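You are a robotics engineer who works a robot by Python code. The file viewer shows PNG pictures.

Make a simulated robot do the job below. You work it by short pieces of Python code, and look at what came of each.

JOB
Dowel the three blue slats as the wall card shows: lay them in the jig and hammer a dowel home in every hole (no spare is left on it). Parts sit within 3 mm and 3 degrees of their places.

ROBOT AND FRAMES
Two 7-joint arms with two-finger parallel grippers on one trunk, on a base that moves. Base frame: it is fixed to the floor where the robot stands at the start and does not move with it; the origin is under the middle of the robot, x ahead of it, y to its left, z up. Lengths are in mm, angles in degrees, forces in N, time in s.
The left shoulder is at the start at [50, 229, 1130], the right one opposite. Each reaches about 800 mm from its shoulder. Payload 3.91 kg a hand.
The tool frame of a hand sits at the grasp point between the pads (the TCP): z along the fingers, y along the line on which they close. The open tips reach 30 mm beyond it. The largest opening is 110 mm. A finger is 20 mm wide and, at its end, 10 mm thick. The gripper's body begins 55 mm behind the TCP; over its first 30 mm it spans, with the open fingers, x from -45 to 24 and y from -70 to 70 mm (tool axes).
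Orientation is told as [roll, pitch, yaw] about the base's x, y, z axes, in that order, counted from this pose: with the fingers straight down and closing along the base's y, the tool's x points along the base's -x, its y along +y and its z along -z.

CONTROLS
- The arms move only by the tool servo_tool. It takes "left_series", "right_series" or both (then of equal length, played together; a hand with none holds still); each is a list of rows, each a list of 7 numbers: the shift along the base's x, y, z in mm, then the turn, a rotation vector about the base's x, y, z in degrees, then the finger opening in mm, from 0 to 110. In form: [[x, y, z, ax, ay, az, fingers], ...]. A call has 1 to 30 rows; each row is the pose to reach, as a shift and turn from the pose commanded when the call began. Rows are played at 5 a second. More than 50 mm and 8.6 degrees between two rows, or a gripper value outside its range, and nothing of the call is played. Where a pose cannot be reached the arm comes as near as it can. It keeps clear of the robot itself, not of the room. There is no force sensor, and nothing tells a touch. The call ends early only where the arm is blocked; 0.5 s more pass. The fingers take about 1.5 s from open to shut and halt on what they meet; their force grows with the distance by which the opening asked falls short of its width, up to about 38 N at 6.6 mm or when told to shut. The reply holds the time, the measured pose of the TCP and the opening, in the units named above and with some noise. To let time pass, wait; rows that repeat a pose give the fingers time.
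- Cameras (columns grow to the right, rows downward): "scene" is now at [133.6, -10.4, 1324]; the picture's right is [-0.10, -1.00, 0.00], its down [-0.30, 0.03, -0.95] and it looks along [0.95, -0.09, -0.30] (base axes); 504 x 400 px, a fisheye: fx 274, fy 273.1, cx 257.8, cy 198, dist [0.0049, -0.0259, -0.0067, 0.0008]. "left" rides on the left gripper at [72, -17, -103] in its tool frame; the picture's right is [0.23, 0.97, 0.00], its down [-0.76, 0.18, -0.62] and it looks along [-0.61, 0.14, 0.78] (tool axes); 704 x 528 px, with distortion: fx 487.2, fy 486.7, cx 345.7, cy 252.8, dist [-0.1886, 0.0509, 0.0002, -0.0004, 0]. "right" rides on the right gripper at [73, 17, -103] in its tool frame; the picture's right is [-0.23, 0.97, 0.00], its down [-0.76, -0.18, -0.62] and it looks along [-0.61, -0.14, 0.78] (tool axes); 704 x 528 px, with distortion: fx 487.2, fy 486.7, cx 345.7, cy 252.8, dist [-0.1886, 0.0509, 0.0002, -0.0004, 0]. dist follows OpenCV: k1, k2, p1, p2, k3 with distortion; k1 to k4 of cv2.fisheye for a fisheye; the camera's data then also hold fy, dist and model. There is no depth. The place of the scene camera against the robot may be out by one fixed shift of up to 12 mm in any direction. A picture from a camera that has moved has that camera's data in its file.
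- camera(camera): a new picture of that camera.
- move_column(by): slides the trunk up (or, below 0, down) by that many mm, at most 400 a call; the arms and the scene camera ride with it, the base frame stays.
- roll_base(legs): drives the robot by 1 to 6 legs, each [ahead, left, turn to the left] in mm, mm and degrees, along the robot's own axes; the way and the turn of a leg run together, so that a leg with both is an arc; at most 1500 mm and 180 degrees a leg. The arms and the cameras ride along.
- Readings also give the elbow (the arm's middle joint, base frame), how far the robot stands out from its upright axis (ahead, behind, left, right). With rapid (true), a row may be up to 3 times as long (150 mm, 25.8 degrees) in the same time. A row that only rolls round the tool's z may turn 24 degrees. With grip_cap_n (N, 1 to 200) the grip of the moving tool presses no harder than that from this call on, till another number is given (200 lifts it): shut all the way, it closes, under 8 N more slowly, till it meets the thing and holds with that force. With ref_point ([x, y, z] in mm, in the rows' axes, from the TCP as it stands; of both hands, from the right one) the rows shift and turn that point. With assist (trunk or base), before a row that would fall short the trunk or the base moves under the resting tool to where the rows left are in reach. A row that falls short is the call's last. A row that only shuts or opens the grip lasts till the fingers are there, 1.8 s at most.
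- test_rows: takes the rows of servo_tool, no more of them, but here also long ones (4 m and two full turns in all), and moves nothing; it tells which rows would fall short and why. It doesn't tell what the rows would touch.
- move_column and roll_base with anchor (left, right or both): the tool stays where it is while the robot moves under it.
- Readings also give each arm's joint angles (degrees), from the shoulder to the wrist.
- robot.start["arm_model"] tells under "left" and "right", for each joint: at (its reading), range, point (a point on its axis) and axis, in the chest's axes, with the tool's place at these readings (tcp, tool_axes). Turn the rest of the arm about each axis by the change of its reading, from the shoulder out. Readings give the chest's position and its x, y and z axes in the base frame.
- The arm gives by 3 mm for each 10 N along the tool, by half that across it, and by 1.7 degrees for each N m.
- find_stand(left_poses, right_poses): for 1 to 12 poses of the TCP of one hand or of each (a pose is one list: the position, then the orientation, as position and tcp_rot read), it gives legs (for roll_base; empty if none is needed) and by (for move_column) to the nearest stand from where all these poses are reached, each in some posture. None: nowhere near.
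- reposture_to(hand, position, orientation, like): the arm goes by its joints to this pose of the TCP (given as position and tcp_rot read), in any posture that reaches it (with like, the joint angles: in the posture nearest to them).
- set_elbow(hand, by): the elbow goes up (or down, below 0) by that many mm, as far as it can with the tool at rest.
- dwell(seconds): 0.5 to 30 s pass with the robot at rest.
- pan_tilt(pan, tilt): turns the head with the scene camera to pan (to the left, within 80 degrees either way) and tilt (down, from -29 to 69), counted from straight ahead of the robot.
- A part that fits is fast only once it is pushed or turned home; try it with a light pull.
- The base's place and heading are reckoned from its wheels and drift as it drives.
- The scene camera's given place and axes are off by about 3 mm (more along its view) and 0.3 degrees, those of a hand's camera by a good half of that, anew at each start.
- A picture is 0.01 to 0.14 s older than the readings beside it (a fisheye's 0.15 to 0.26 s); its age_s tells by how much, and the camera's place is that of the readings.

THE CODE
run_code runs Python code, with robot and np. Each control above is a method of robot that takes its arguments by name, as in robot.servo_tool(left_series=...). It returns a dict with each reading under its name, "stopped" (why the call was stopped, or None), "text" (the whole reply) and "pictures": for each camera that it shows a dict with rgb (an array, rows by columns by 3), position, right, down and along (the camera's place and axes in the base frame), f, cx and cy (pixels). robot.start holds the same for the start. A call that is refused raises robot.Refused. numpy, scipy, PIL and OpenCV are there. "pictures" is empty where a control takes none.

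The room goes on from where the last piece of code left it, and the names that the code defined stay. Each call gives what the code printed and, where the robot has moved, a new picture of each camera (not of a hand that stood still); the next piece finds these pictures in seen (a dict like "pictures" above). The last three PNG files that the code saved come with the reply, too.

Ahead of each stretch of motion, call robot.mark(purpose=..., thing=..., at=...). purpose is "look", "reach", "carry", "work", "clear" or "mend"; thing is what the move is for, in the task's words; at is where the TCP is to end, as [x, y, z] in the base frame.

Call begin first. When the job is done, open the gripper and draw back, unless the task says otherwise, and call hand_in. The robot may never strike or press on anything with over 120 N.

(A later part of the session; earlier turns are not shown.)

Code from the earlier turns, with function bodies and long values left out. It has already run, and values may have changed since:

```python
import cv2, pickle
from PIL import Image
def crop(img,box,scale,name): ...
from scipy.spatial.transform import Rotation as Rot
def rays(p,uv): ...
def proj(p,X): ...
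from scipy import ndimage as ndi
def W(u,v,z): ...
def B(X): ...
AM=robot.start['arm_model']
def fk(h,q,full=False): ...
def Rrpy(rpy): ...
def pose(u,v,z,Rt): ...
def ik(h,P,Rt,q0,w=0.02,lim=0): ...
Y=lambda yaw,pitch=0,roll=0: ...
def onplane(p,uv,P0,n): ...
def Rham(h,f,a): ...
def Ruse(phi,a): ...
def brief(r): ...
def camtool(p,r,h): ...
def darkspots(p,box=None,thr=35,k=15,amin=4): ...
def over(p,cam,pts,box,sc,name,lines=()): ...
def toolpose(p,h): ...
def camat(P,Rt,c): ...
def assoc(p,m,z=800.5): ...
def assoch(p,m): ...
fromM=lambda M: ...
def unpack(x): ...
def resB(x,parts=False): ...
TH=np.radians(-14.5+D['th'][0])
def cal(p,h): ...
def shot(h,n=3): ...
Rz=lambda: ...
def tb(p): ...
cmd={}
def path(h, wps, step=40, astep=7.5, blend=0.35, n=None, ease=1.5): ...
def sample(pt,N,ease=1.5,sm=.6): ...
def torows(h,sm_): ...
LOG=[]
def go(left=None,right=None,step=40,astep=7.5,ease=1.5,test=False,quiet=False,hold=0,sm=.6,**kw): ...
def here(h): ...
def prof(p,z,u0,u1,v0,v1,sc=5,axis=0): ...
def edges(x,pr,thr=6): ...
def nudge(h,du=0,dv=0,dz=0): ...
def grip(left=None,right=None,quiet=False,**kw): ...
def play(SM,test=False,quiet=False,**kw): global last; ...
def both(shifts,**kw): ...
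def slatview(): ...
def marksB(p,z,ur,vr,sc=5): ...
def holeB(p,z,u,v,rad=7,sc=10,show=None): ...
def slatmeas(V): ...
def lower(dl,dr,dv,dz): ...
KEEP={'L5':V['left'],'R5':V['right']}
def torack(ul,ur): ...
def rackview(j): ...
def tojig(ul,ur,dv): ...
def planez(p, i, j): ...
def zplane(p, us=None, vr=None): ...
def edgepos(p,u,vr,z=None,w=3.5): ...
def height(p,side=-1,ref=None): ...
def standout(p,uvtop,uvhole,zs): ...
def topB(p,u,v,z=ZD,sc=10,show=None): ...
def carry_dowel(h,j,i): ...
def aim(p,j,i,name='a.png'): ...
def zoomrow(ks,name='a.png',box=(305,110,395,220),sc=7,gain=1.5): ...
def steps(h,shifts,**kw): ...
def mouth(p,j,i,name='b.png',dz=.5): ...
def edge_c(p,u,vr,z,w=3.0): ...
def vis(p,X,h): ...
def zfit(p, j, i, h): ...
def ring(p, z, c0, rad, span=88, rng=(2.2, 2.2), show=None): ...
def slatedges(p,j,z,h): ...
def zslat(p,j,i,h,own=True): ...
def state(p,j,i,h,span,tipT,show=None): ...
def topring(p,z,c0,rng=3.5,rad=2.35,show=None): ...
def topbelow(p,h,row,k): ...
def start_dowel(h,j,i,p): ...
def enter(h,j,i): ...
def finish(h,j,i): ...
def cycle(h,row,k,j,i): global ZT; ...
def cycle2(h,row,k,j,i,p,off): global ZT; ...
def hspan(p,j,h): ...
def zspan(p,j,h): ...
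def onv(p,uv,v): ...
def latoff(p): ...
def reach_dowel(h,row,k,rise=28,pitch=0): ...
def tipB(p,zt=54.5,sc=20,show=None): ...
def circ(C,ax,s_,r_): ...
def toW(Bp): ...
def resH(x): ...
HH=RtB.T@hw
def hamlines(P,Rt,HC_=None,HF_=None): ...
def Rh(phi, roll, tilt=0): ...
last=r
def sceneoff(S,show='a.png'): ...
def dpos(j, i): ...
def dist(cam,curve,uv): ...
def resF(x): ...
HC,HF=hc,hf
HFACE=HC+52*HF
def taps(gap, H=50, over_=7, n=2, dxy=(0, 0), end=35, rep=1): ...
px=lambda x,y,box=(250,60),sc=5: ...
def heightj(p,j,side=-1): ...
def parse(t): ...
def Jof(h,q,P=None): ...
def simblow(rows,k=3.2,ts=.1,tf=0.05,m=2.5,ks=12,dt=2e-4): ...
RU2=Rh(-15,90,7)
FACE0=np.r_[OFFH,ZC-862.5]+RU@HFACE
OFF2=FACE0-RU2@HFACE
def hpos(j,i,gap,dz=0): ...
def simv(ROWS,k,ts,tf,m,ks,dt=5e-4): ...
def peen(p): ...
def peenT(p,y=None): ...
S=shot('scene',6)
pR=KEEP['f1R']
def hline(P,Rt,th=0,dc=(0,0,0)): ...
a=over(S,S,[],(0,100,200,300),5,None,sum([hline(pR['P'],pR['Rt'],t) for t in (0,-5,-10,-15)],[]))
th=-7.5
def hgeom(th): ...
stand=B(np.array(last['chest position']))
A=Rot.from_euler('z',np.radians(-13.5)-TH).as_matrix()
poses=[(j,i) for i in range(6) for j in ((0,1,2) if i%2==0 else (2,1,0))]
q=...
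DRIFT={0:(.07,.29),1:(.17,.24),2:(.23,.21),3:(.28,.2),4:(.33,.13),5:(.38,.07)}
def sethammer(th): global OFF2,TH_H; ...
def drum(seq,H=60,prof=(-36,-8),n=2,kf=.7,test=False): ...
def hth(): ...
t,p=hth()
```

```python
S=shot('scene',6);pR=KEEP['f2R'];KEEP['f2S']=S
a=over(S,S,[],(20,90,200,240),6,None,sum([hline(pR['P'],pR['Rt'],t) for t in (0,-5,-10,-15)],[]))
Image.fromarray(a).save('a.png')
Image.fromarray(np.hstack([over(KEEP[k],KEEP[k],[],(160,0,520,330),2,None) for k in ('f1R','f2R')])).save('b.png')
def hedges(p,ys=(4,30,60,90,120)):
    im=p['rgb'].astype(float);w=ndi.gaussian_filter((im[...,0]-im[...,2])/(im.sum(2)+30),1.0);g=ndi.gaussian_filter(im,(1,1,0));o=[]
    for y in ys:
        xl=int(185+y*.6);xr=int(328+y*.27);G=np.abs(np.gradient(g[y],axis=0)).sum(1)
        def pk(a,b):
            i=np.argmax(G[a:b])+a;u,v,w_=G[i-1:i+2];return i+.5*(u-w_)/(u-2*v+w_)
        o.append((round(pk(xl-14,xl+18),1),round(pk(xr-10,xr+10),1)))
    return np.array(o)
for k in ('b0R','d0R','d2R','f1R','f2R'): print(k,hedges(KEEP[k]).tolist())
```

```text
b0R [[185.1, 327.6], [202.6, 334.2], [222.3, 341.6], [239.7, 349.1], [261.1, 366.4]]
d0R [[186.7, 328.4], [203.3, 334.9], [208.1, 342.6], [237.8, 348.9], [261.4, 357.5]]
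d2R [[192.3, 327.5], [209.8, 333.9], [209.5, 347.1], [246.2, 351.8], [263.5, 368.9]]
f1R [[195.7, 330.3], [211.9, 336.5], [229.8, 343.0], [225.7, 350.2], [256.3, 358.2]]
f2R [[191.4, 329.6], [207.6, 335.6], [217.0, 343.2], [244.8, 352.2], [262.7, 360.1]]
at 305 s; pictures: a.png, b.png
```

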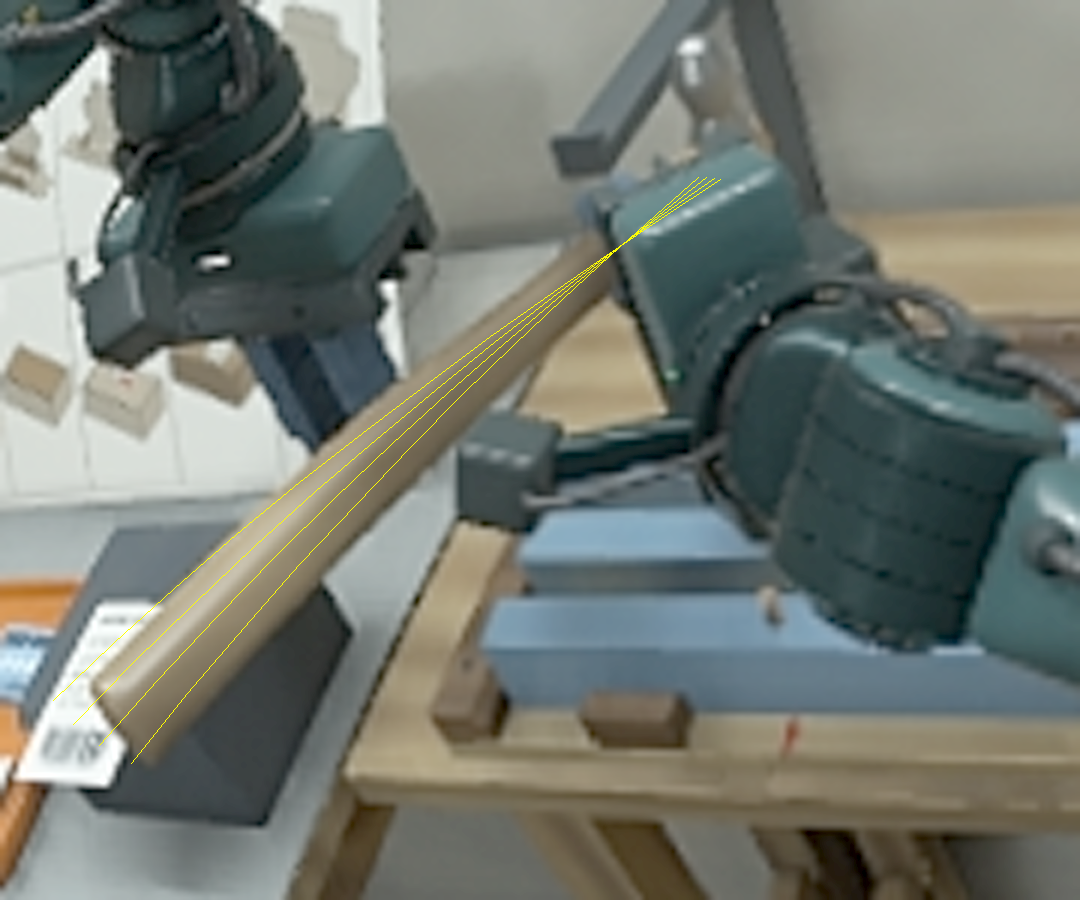

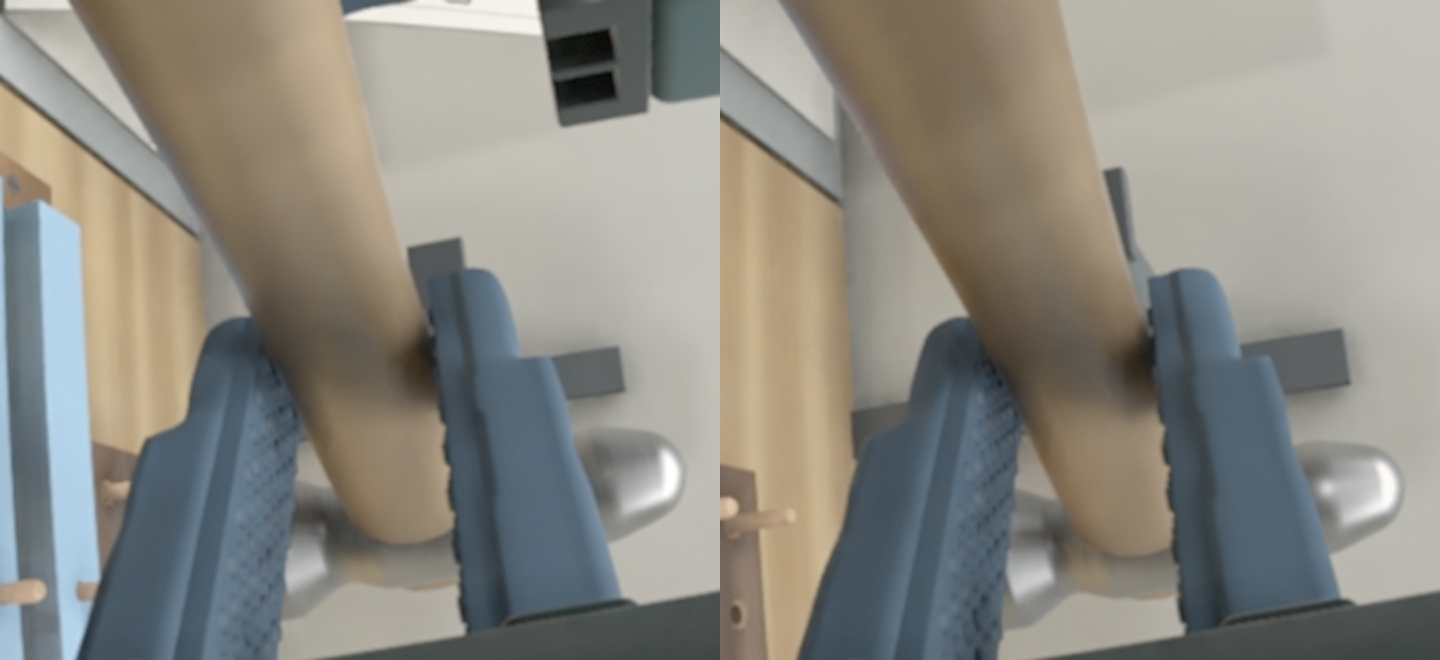

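```python
def inplane(cam,uv,P,Rt,y=0):
    d=Rt.T@rays(cam,np.array([uv],float))[0];C=Rt.T@(cam['position']-P);return C+d*(y-C[1])/d[1]
S=KEEP['f2S'];pR=KEEP['f2R']
tl=inplane(S,[20+(122+.5)/6-.5,90+(727+.5)/6-.5],pR['P'],pR['Rt']);print('now tail',tl)
s0=np.array(Image.open('s.png'));crop(s0,(40,480,200,620),6,'a.png')
d0=[parse(l) for l in LOG if parse(l)['time_s']==247.4][0]
P0=np.array(d0['right_position']);R0_=Rrpy(d0['right_tcp_rot'])
tl0=inplane(S,[(82+.5)/2-.5,(570+.5)/2-.5],P0,R0_);print('t247 tail',tl0,np.linalg.norm(tl0-HC),np.degrees(np.arctan2(*(HC-tl0)[[2,0]]*[1,-1])))
pR1=KEEP['f1R'];tl1=inplane(S,[(115+.5)/5-.5,100+(825+.5)/5-.5],pR1['P'],pR1['Rt']);print('f1 tail',tl1)
print(parse(LOG[-1])['head pan, tilt'],d0['head pan, tilt'],d0['chest position'])
```

```text
now tail [212.64499091   0.         -80.16727004]
t247 tail [217.68120739   0.         -97.89789844] 294.1285038088266 28.98691856493128
f1 tail [217.7023333    0.         -75.82521979]
[-0.1, 49.9] [-0.1, 49.9] [54.4, 17.3, 1128.0]
at 305 s; pictures: a.png
```

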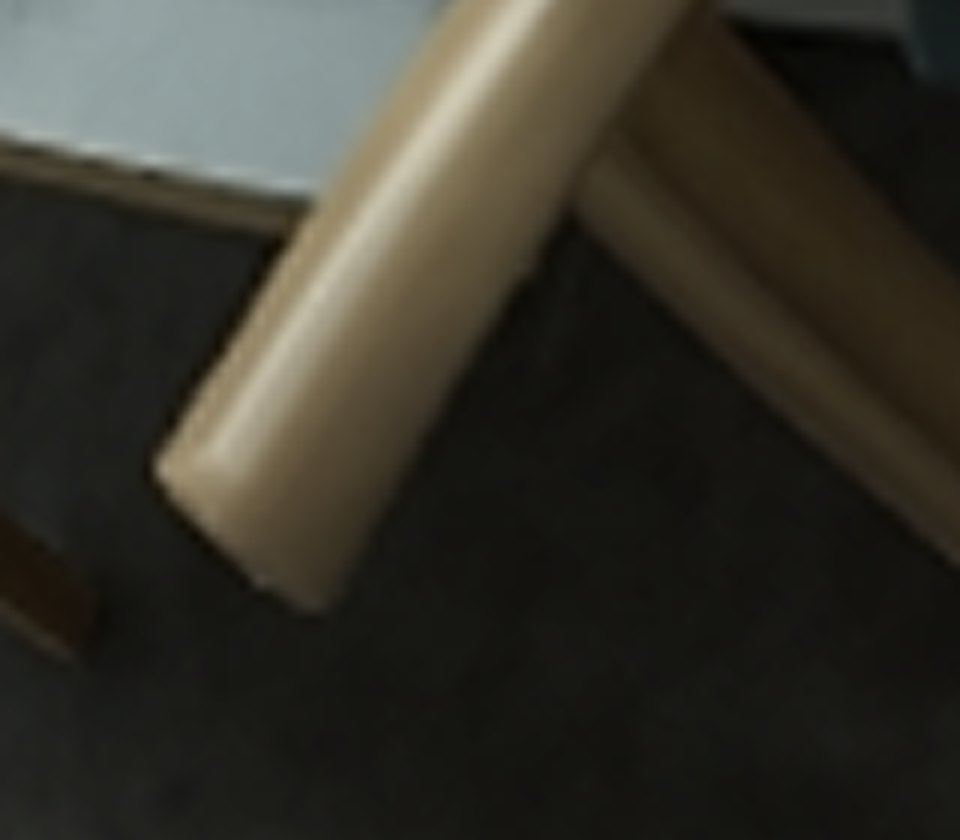

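```python
crop(s0,(220,250,300,350),9,'a.png');crop(S['rgb'],(115,85,155,135),18,'b.png')
ytip=(HC-51*HF)[1]
def peenS(S,p,guess):
    uv=proj(S,np.array([p['P']+p['Rt']@guess]))[0];return uv
g0=HC-51*HF
print('t247 predicted',(proj(S,np.array([P0+R0_@g0]))[0]+.5)*2-.5-[220,250],'x9')
for g in (g0,g0+[-4.6,0,-5.4],g0+[-12.8,0,2.7]): print(((peenS(S,pR,g)-[115,85]+.5)*18))
print((((proj(S,np.array([P0+R0_@g0]))[0]+.5)*2-[220,250]))*9)
```

```text
t247 predicted [29.86673714 19.33195914] x9
[254.1462637 251.4775736]
[304.85584406 243.67701887]
[343.35518721 202.78261028]
[273.30063422 178.48763226]
at 305 s; pictures: a.png, b.png
```

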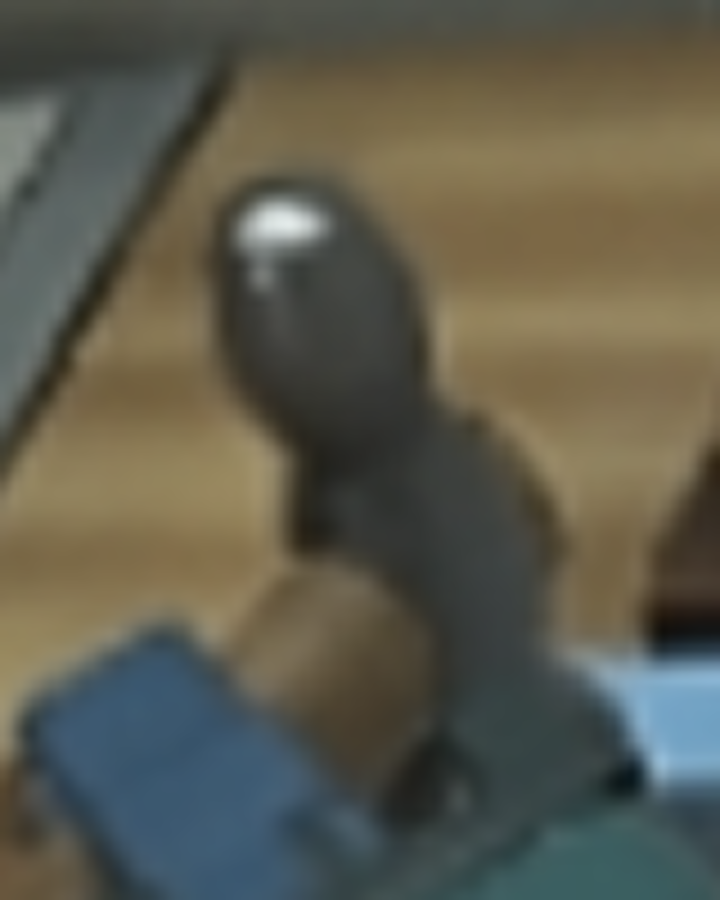

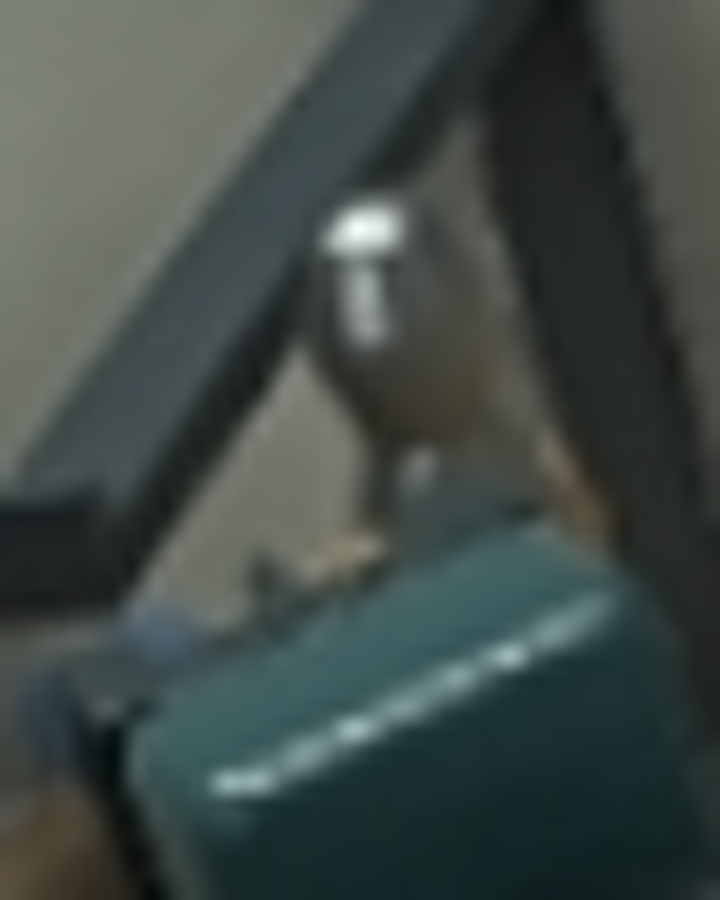

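```python
YH=46.;G0=HC-(YH+.47)*HF/abs(HF[1])
hl0=np.array([(220+283/9)/2-.5,(250+222/9)/2-.5]);print(inplane(S,hl0,P0,R0_,YH)-G0)
OFS=inplane(S,hl0,P0,R0_,YH)-G0
uv0=peen(KEEP['b0R']);OFR=inplane(KEEP['b0R'],uv0,KEEP['b0R']['P'],KEEP['b0R']['Rt'],YH)-G0
HD=np.array([-14.,0,4])
def seat(show='a.png'):
    global HD,OFF2
    S=shot('scene',6);p=shot('right',5);P,Rt=p['P'],p['Rt']
    g=proj(S,np.array([P+Rt@(G0+OFS+HD)]))[0];x0,y0=np.round(g).astype(int)-5
    c=cv2.resize(S['rgb'][y0:y0+11,x0:x0+11].astype(float).mean(2),None,fx=8,fy=8,interpolation=cv2.INTER_CUBIC)
    m=c>c.max()*.88;lab,_=ndi.label(m);m=lab==lab.flat[np.argmax(c)];yy,xx=np.nonzero(m);uvS=np.array([(xx.mean()+.5)/8-.5+x0,(yy.mean()+.5)/8-.5+y0])
    dS=inplane(S,uvS,P,Rt,YH)-G0-OFS
    uv=peen(p);dR=inplane(p,uv,P,Rt,YH)-G0-OFR
    C=Rt.T@(p['position']-P);los=(G0+HD-C)*[1,0,1];los/=np.linalg.norm(los)
    HD=dR+los*((dS-dR)@los)
    OFF2=np.array([0,-1,FACE0[2]])-RU2@(HFACE+HD)
    print('scene',np.round(dS,1),'hand',np.round(dR,1),np.round(uv,1),'->',np.round(HD,1),'peak %d'%c.max())
    if show:
        x0,y0=np.round(uvS).astype(int);over(S,S,[P+Rt@(G0+OFS+HD)],(max(x0-60,0),y0-20,x0+60,y0+110),7,show,hamlines(P,Rt,HC+HD))
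    return S,p
S,p=seat()
robot.mark(purpose="work",thing="hammer the back slat's first dowel home",at=[float(x) for x in W(*hpos(2,0,60))])
print(hpos(2,0,60),here('right'))
```

```text
[ 1.01214821e+00 -8.66450903e-04 -1.09857257e+00]
scene [-15.5   0.    4.5] hand [-13.    0.    4.2] [492.9 243.6] -> [-14.2   0.    5.6] peak 248
[-28.86592555 263.90075782 984.81218272] [ -9.94436609 275.86227488 983.01069905]
at 305 s; pictures: a.png
```

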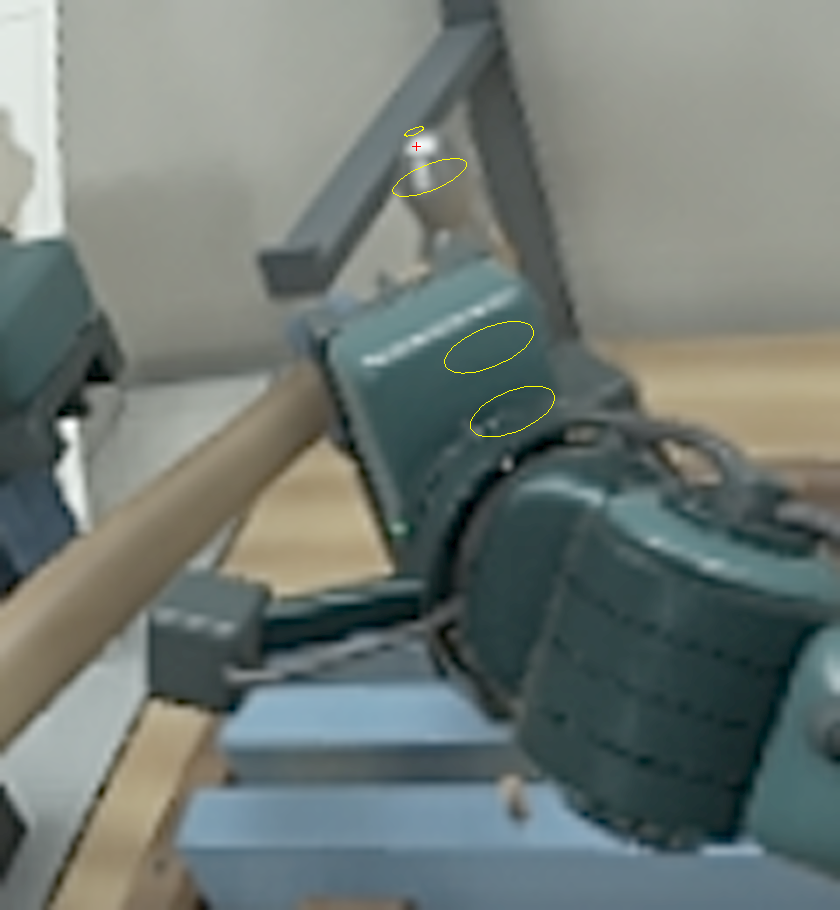

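```python
PB=(-24,-24);PC=(-36,-8)
def drum(seq,H=60,profs=(PB,PC),kf=.7,test=False,lead=1.5):
    P=here('right');rows=[]
    for k,s_ in enumerate(seq):
        j,i=s_[:2];pr=s_[2] if len(s_)>2 else profs
        at=lambda z: hpos(j,i,z)+np.r_[np.array(DRIFT[i])*kf*z,0]-[lead*.95,-lead*.3,0]
        T=at(H);m=max(1,int(np.ceil(np.linalg.norm((T-P)[:2])/66)))
        if np.linalg.norm(T-P)>4: rows+=[P+(T-P)*(a+1)/m for a in range(m)]+([T] if m>1 else [])
        for b,p_ in enumerate(pr):
            rows+=[at(z) for z in p_]
            if b<len(pr)-1: rows+=[T,T]
        P=T;rows+=[P]
    rows+=[P]
    SM={'right':[(W(*r_),cmd['right'][1],cmd['right'][2]) for r_ in rows]}
    if test: print(len(rows));return rows
    assert len(rows)<=30,len(rows)
    HIT.update(tuple(s_[:2]) for s_ in seq)
    return play(SM,False,False,rapid=True)
HIT={(0,0),(1,0)}
robot.mark(purpose="work",thing="hammer the back slat's first and second dowels home",at=[float(x) for x in W(*hpos(2,1,60))])
r=drum([(2,0,(PC,)),(2,1)])
S,p=seat();KEEP['g1R']=p
```

```text
t 308.4 stopped None
  left [-49.8 393.9 957.5] [0.2 0.  0.1] w 18.2 q [114, 59, -121, 88, -78, 81, -156] elb [-330.  497. 1189.]
  right [-24.9 151.3 981.9] [ 83.4   1.7 -44.8] w 22.7 q [47, 11, -65, 101, -3, -38, 140] elb [-251. -259.  922.]
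  base [53.3, 18.8, -13.5] chest [53.7, 17.4, 1129.4]
scene [-17.5   0.    6.3] hand [-15.3   0.    6. ] [491.9 245.4] -> [-16.3   0.    7.2] peak 226
at 308 s; pictures: scene, right, a.png
```

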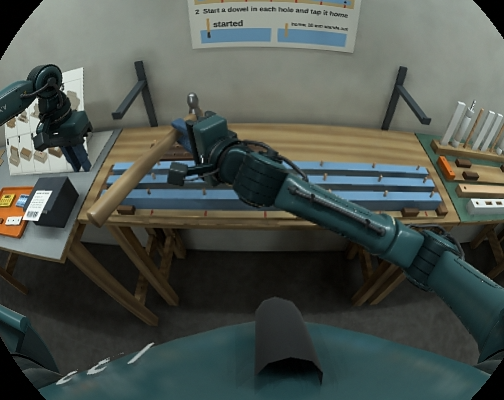

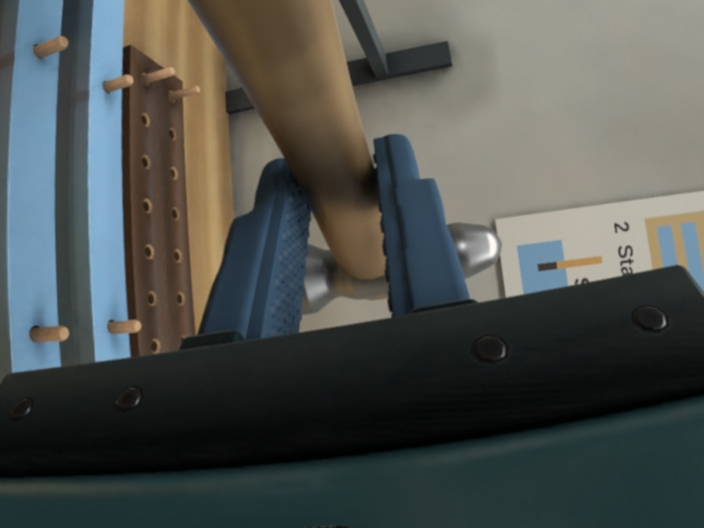

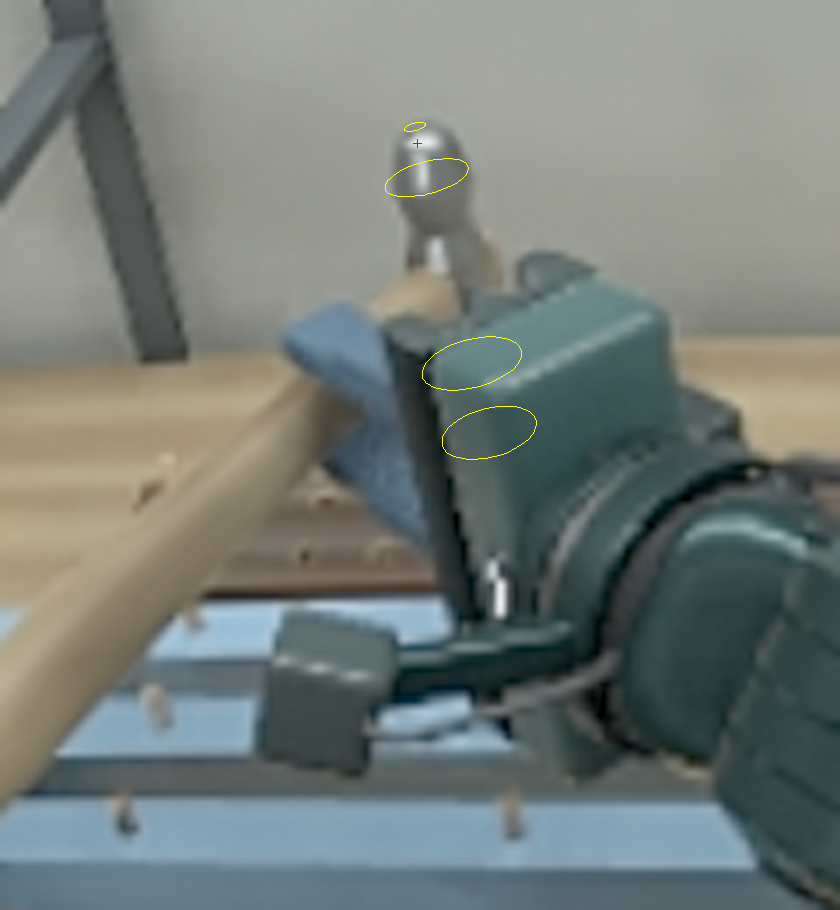

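```python
robot.mark(purpose="work",thing="hammer the second dowels of the middle and front slats home",at=[float(x) for x in W(*hpos(0,1,60))])
r=drum([(1,1),(0,1)])
S,p=seat();KEEP['g2R']=p
```

```text
t 312.2 stopped None
  left [-49.5 393.7 957.5] [0.2 0.  0.1] w 18.2 q [114, 59, -121, 88, -78, 81, -156] elb [-330.  497. 1189.]
  right [-115.4  149.2  981.7] [ 83.2   1.8 -44.7] w 22.7 q [39, 12, -69, 117, -12, -50, 142] elb [-282. -263.  893.]
  base [53.3, 18.8, -13.5] chest [53.9, 17.1, 1129.0]
scene [-23.1   0.    9.6] hand [-17.7   0.    8.2] [490.9 246.8] -> [-20.6   0.   11.7] peak 244
at 312 s; pictures: scene, right, a.png
```

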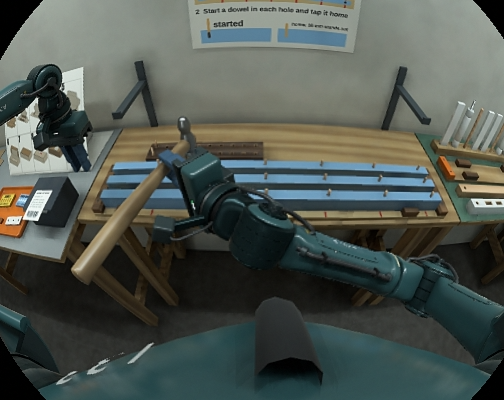

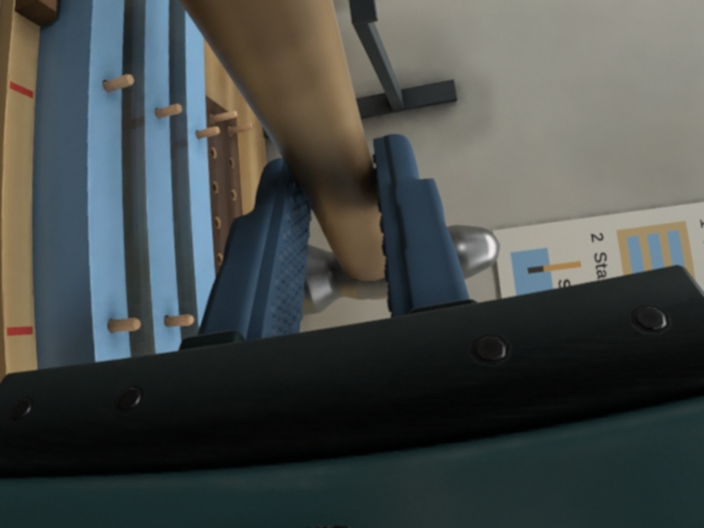

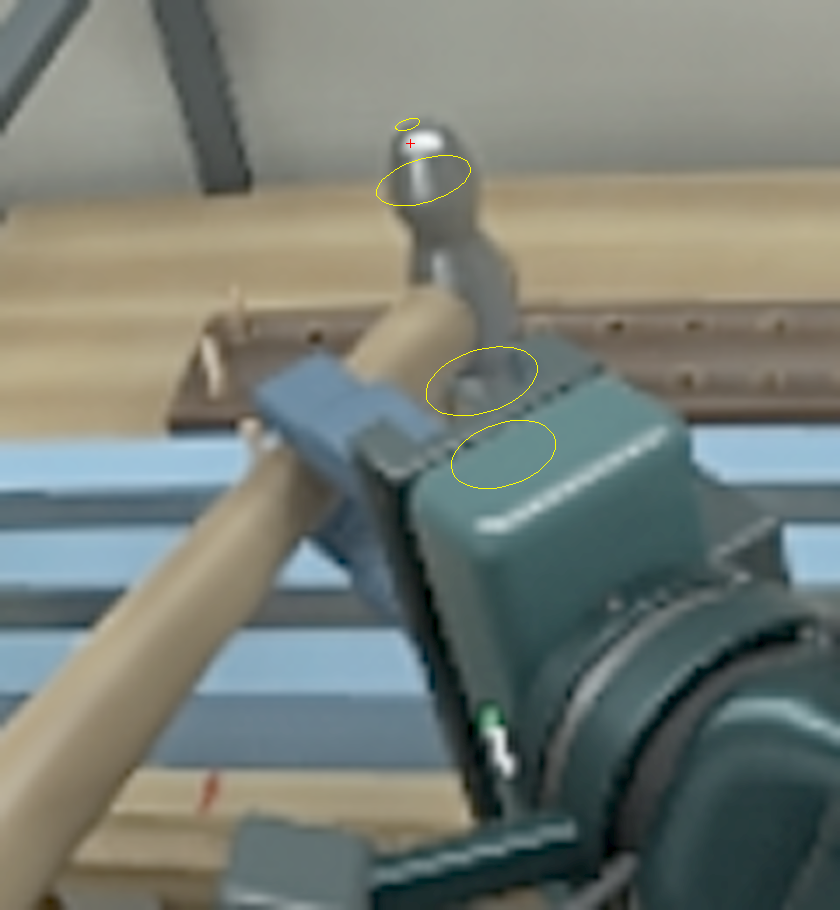

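```python
crop(S['rgb'],(60,240,120,300),12,'a.png')
def planq(seq,q,Rb=None,off=None):
    Rb=RU2 if Rb is None else Rb
    stand=B(np.array(last['chest position']))
    for (j,i) in seq:
        qs=[]
        for z in (60,0,-24,60):
            Pt=A.T@(dpos(j,i)+np.array([0,-1,FACE0[2]+z])-Rb@(HFACE+HD)-stand);Rt=A.T@Rb
            P0_,R0x=fk('right',q);rv=Rot.from_matrix(Rt@R0x.T).as_rotvec()
            for t in np.linspace(0,1,5)[1:]: q,e=ik('right',P0_+(Pt-P0_)*t,Rot.from_rotvec(rv*t).as_matrix()@R0x,q,lim=2)
            qs.append(q)
        print((j,i),np.round(qs[0]).astype(int),'dq',np.round(qs[2]-qs[0]).astype(int),'e %.1f'%e,'elb',np.round(A@fk('right',qs[2],True)[2][3]+stand))
    return q
q=planq([(0,2),(1,2),(2,2),(2,3),(1,3),(0,3),(0,4),(1,4),(2,4),(2,5),(1,5),(0,5)],np.array(last['right_joint angles']))
print(AM['right']['range'])
```

```text
(0, 2) [ 34  40 -62 135  -5 -41 145] dq [-14  -2   2 -10 -15  13   3] e 0.0 elb [-381. -397.  894.]
(1, 2) [ 39  39 -61 127   0 -36 144] dq [-13  -3   2  -9 -14  12   1] e 0.0 elb [-355. -387.  899.]
(2, 2) [ 45  38 -62 118   5 -30 142] dq [-13  -4   3  -9 -12  11   0] e 0.0 elb [-329. -376.  907.]
(2, 3) [ 42  62 -59 121  12 -11 145] dq [-17  -8   8  -9 -10   8  -4] e 0.0 elb [-382. -461.  959.]
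(1, 3) [ 30  65 -49 130   7 -14 148] dq [-16  -9   6 -10 -11   9  -3] e 0.0 elb [-419. -470.  954.]
(0, 3) [ 15  68 -39 138   0 -16 151] dq [-15 -10   4 -10 -12  10  -4] e 0.0 elb [-459. -475.  953.]
(0, 4) [-50  75  29 129  -6  14 163] dq [ 20  -9 -28  -9  -3   5 -10] e 0.0 elb [-519. -506. 1012.]
(1, 4) [-17  79  -2 121  -4  13 164] dq [  7 -12 -14  -9  -7   5  -6] e 0.0 elb [-478. -504. 1003.]
(2, 4) [ 21  77 -37 113  -8  14 170] dq [-10 -11   4  -9  -1   5 -12] e 0.0 elb [-434. -500. 1002.]
(2, 5) [ 10  87 -29  94   8  39 160] dq [  0 -11  -4  -9  -5   3  -6] e 0.0 elb [-444. -517. 1044.]
(1, 5) [ 10 100 -42 102  32  44 139] dq [ -2 -13  -2  -8  -7   1  -4] e 0.0 elb [-457. -529. 1100.]
(0, 5) [ 14 108 -54 109  42  49 128] dq [ -3 -13  -2  -9  -4   0  -6] e 0.0 elb [-466. -531. 1141.]
[[-66.0, 170.0], [-23.0, 147.0], [-147.0, 147.0], [2.0, 144.0], [-164.0, 164.0], [-115.0, 115.0], [-172.0, 172.0]]
at 312 s; pictures: a.png
```

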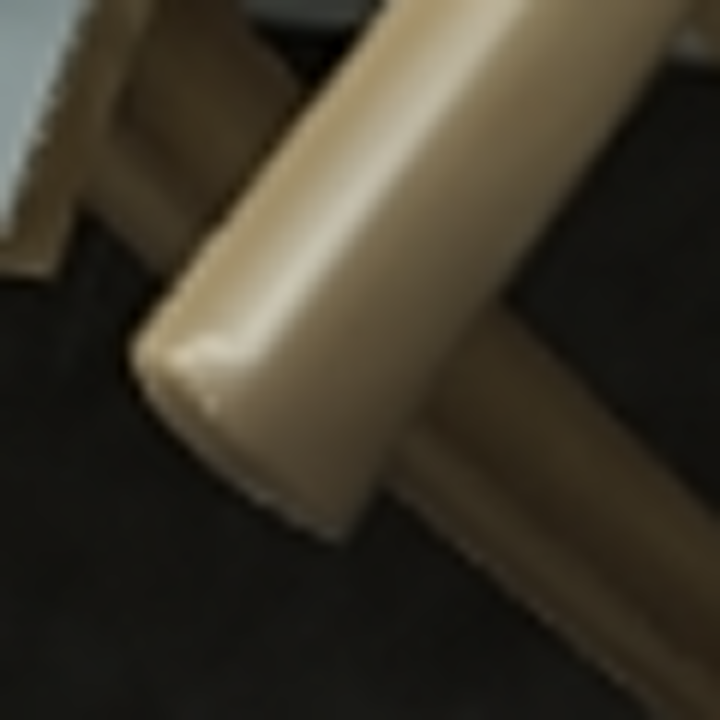

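```python
tl=inplane(S,[60+(235+.5)/12-.5,240+(455+.5)/12-.5],p['P'],p['Rt']);hc=HC+HD;ang=np.degrees(np.arctan2(hc[2]-tl[2],tl[0]-hc[0]))
print(tl,np.linalg.norm(tl-hc),ang,'z at grip',hc[2]+hc[0]*np.tan(np.radians(ang)))
robot.mark(purpose="work",thing="hammer the third dowels home",at=[float(x) for x in W(*hpos(2,2,60))])
r=drum([(0,2),(1,2),(2,2)],lead=2.5)
S,p=seat();KEEP['g3R']=p
```

```text
[200.95757875   0.         -80.74727967] 294.9336758832381 27.698209390507547 z at grip 24.74979660090365
t 317.9 stopped None
  left [-49.6 393.6 957.5] [0.3 0.  0.1] w 18.2 q [114, 59, -121, 88, -78, 81, -156] elb [-330.  497. 1189.]
  right [-28.2  22.2 984.6] [ 83.2   1.8 -44.7] w 22.6 q [47, 35, -64, 116, 5, -30, 144] elb [-278. -383.  956.]
  base [53.3, 18.8, -13.5] chest [54.9, 17.3, 1128.2]
scene [-22.8   0.    9.5] hand [-23.1   0.   12.3] [489.  251.1] -> [-21.6   0.   10.5] peak 228
at 318 s; pictures: scene, right, a.png
```

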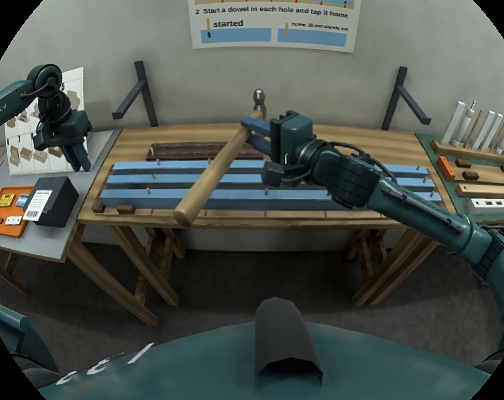

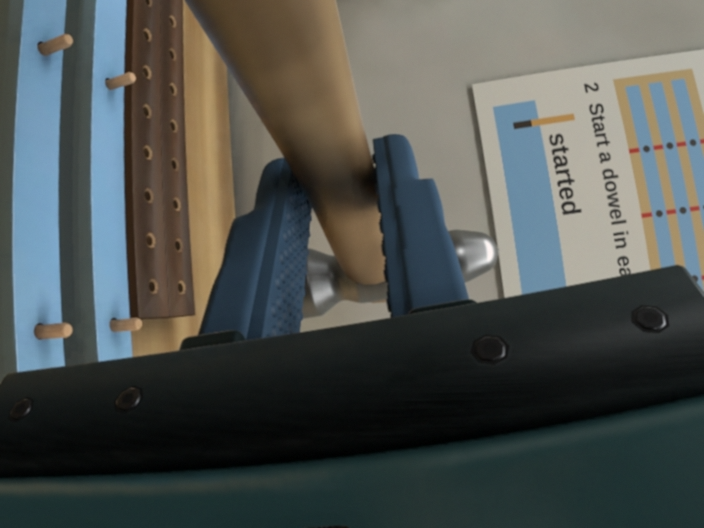

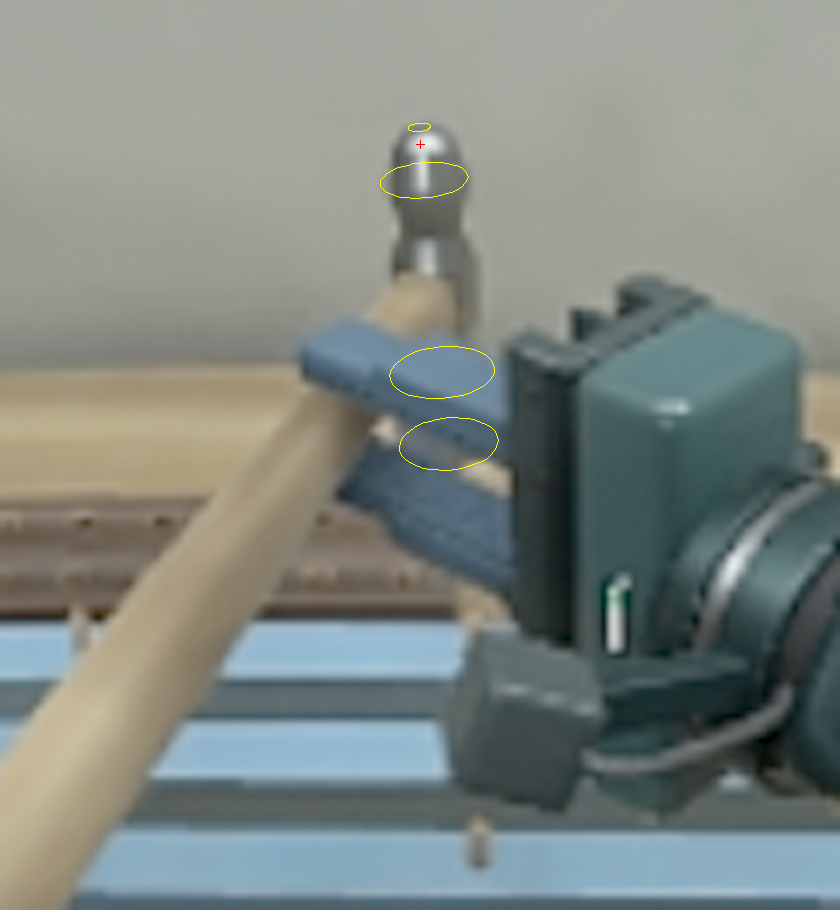

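```python
def gripview(S,p,name='a.png'):
    P,Rt=p['P'],p['Rt'];hc=HC+HD
    box=lambda y0,y1:[np.array([P+Rt@np.array(c_) for c_ in ((-10,y,30),(10,y,30),(10,y,0),(-10,y,0),(-10,y,30))]) for y in (y0,y1)]
    L=box(21.3,-11.3)
    for zg in (16,22,28):
        g=np.array([0,0,zg]);d=(g-hc)/np.linalg.norm(g-hc);L.append(np.array([P+Rt@(hc+d*s_) for s_ in np.linspace(0,294,12)]))
    c=proj(S,np.array([P]))[0].astype(int)
    over(S,S,[],(max(0,c[0]-100),c[1]-50,c[0]+30,c[1]+110),7,name,L)
gripview(S,p)
Image.fromarray(np.hstack([over(KEEP[k],KEEP[k],[],(250,120,450,330),3.5,None) for k in ('b0R','g3R')])).save('b.png')
```

```text
at 318 s; pictures: a.png, b.png
```

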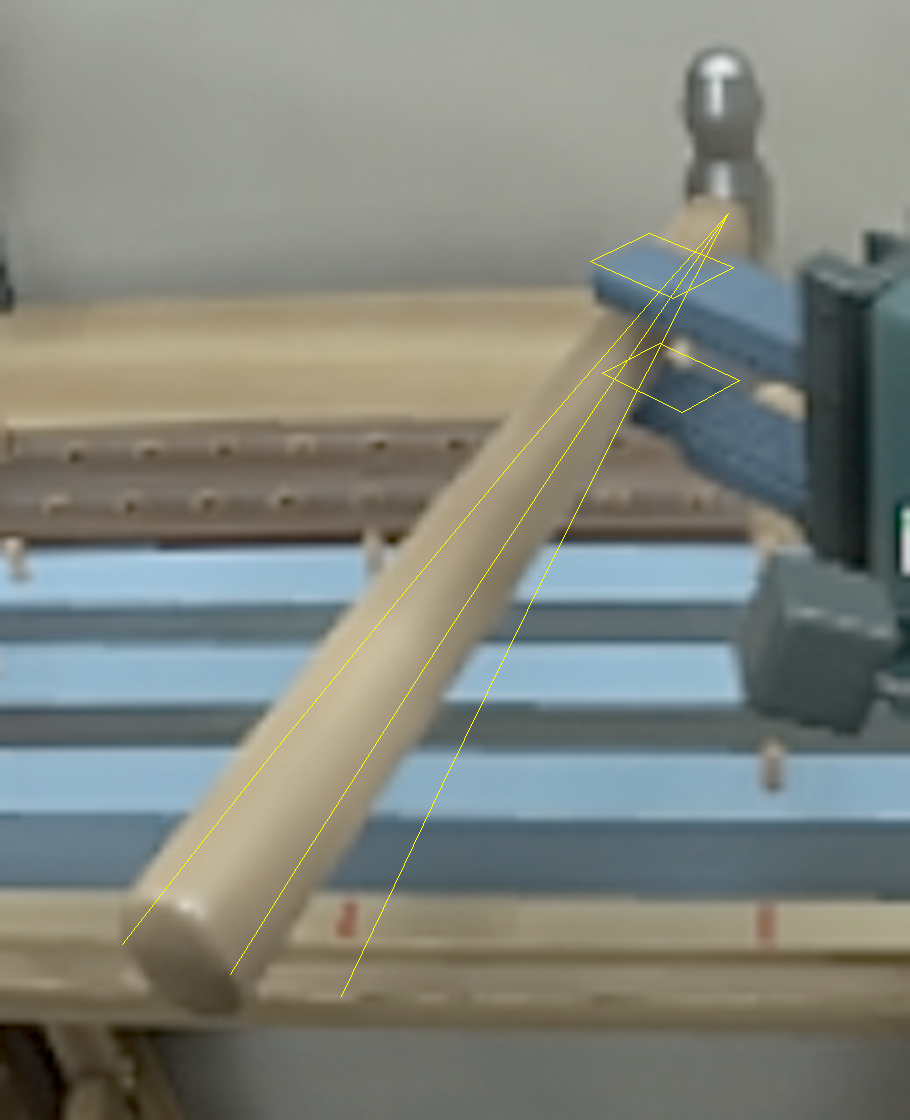

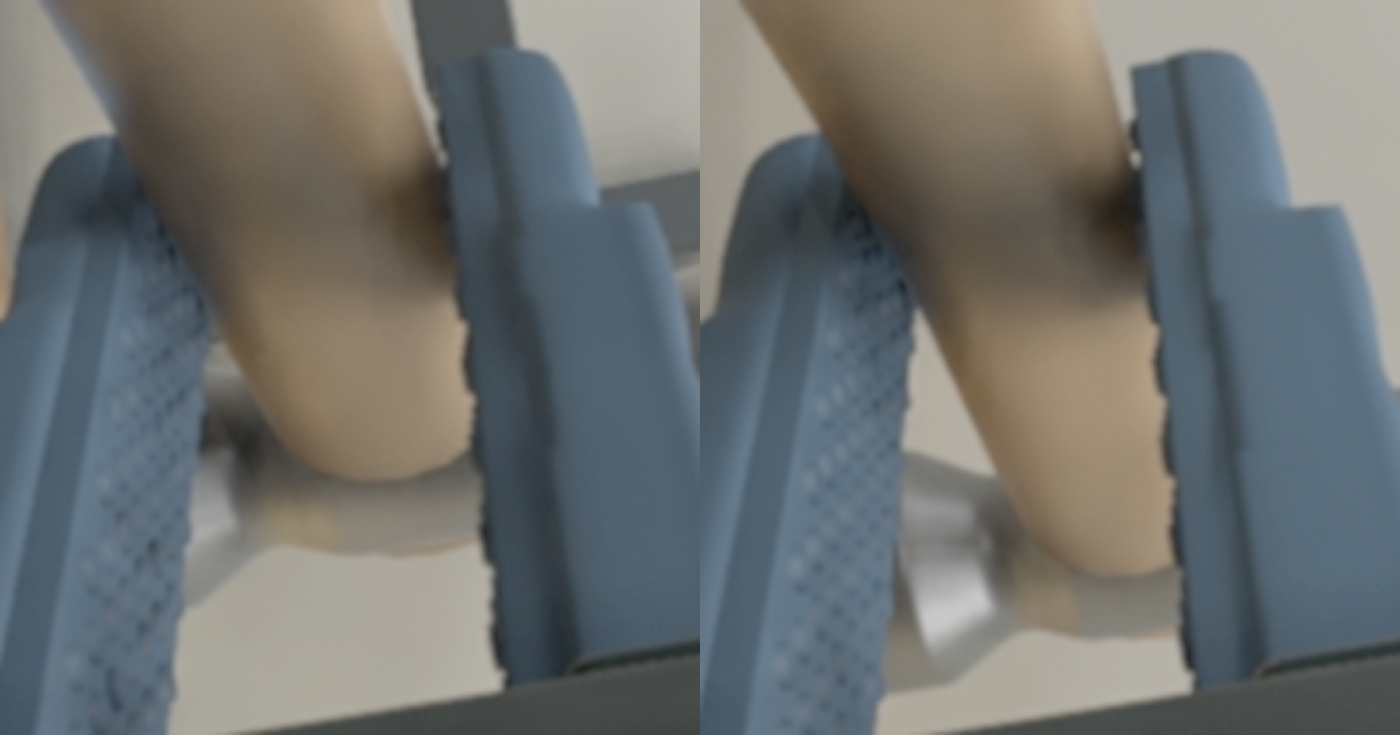

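```python
robot.mark(purpose="look",thing="the floor to the right of the robot",at=[float(x) for x in cmd['right'][0]])
r=robot.pan_tilt(pan=-60,tilt=55)
S2=shot('scene',3)
path_=[np.array([W(u,v,0) for u,v in ((-242,-285),(-242,-690),(-550,-690),(-862,-690),(-862,-285))])]
pp=np.concatenate([np.linspace(path_[0][k],path_[0][k+1],12) for k in range(4)])
over(S2,S2,[],(0,0,504,400),2.2,'a.png',[pp])
```

```text
at 320 s; pictures: scene, a.png
```

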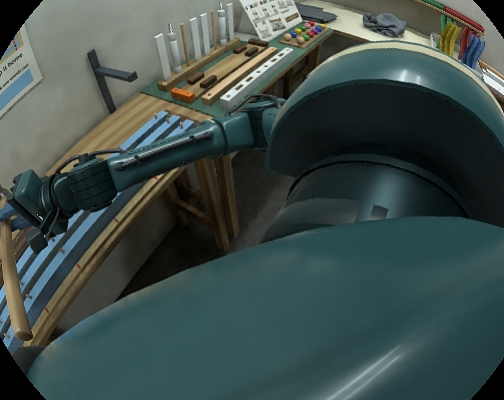

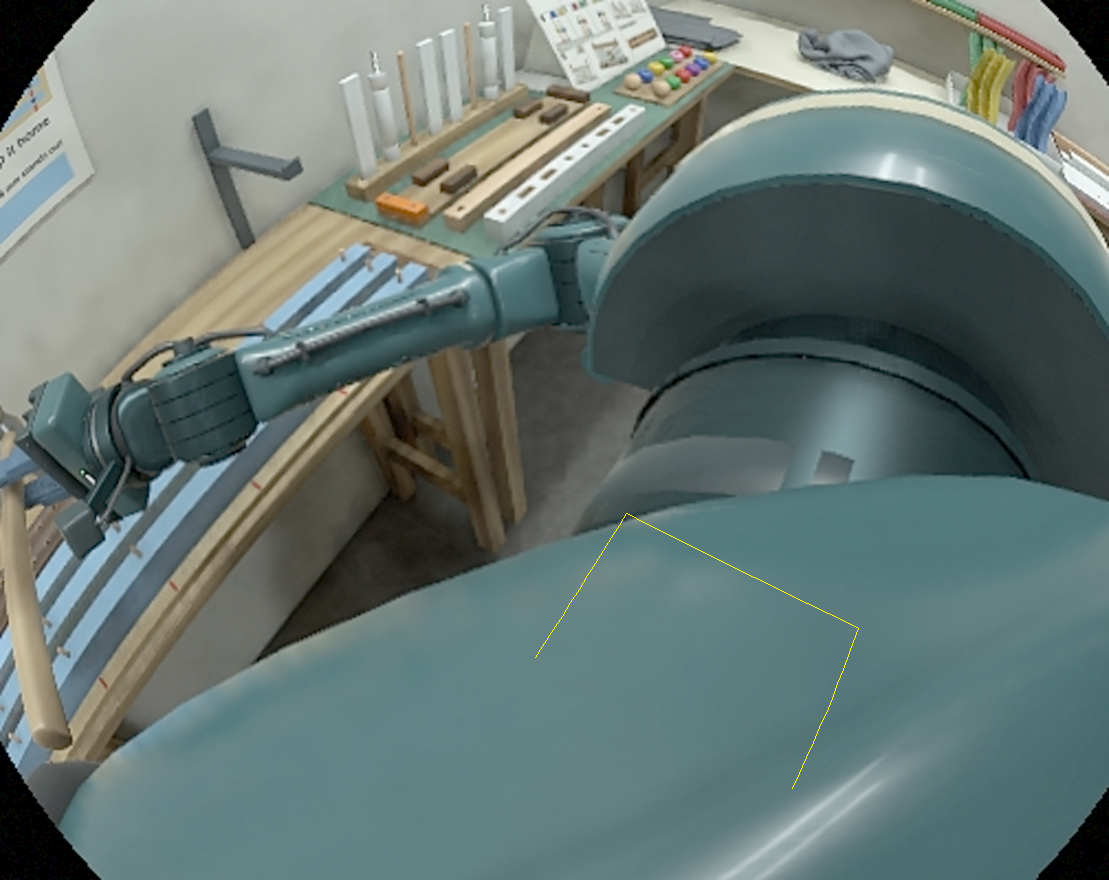

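```python
def dowelfit(p,js,i,guess=(0,0)):
    # offsets (u,v) of dowels from where they are expected, from the orange blobs in a side view
    im=p['rgb'].astype(float);o=ndi.gaussian_filter((im[...,0]-im[...,2])/(im.sum(2)/3+25),.8);res=[]
    for j in js:
        best=None;D=dpos(j,i)+np.r_[guess,0]
        gu,gv=np.meshgrid(np.arange(-14,14.1,.5),np.arange(-14,14.1,.5),indexing='ij');sc=0
        def val(z):
            uv=proj(p,W(D[0]+gu.ravel(),D[1]+gv.ravel(),np.full(gu.size,z)));return ndi.map_coordinates(o,[uv[:,1],uv[:,0]],order=1,mode='nearest')
        sc=sum(val(z) for z in (846.5,848,850,854,858,860.5))-1.5*val(842.5)-1.5*val(841)
        k=np.argmax(sc);res.append((gu.ravel()[k]+guess[0],gv.ravel()[k]+guess[1],sc[k]))
    return np.array(res)
for k,js,i in (('g1R',(1,2),1),('g2R',(0,1),1),('g3R',(1,2),2),('f1R',(0,1),0)): print(k,np.round(dowelfit(KEEP[k],js,i),1).tolist())
def roll(leg,**kw):
    global last
    b0=np.array(last['robot x, y, heading']);r=robot.roll_base(legs=[leg],**kw);b1=np.array(r['robot x, y, heading']);last=r;LOG.append(r['text'])
    Rm=Rot.from_euler('z',np.radians(b1[2]-b0[2])).as_matrix()
    for h in ('left','right'):
        if kw.get('anchor') in (h,'both'): continue
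        cmd[h][0]=Rm@(cmd[h][0]-np.r_[b0[:2],0])+np.r_[b1[:2],0];cmd[h][1]=Rm@cmd[h][1]
    brief(r);print(here('left'),here('right'));return r
r=robot.pan_tilt(pan=0,tilt=50)
robot.mark(purpose="carry",thing="the hammer to the right three columns of dowels",at=[float(x) for x in W(*(here('right')+[-15,-385,0]))])
r=roll([-22,-385,0])
S,p=seat();KEEP['h0R']=p;print(np.round(dowelfit(p,(1,2),5),1))
over(p,p,[W(*(dpos(j,i)-[0,0,z])) for j in range(3) for i in (4,5) for z in (0,16)],(0,0,260,400),2.6,'b.png')
```

```text
g1R [[-2.5, -1.5, 3.6], [14.0, -10.5, 3.4]]
g2R [[-2.0, -1.0, 3.3], [-0.5, 0.0, 3.4]]
g3R [[-1.0, -1.5, 3.5], [14.0, -14.0, 3.4]]
f1R [[-2.5, -2.0, 3.2], [-1.0, -1.0, 3.3]]
t 325.4 stopped None
  left [-68.3   4.5 958.4] [ 0.1 -0.1  0.7] w 18.2 q [114, 59, -121, 88, -78, 81, -156] elb [-348.  108. 1193.]
  right [ -44.4 -365.9  984.3] [ 83.5   1.6 -44.4] w 22.6 q [47, 35, -64, 115, 4, -30, 144] elb [-293. -774.  954.]
  base [-58.8, -357.6, -13.4] chest [-59.7, -357.7, 1128.5]
[-64.60045844   3.34572351 955.        ] [ -43.54235118 -369.36008858  985.80171611]
scene [-29.3  -0.   13.2] hand [-23.    0.   12.3] [488.9 250.8] -> [-26.   0.  16.] peak 209
[[-4.  -2.   3.6]
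 [11.5 -6.5  3.9]]
at 325 s; pictures: scene, right, left, a.png, b.png
```

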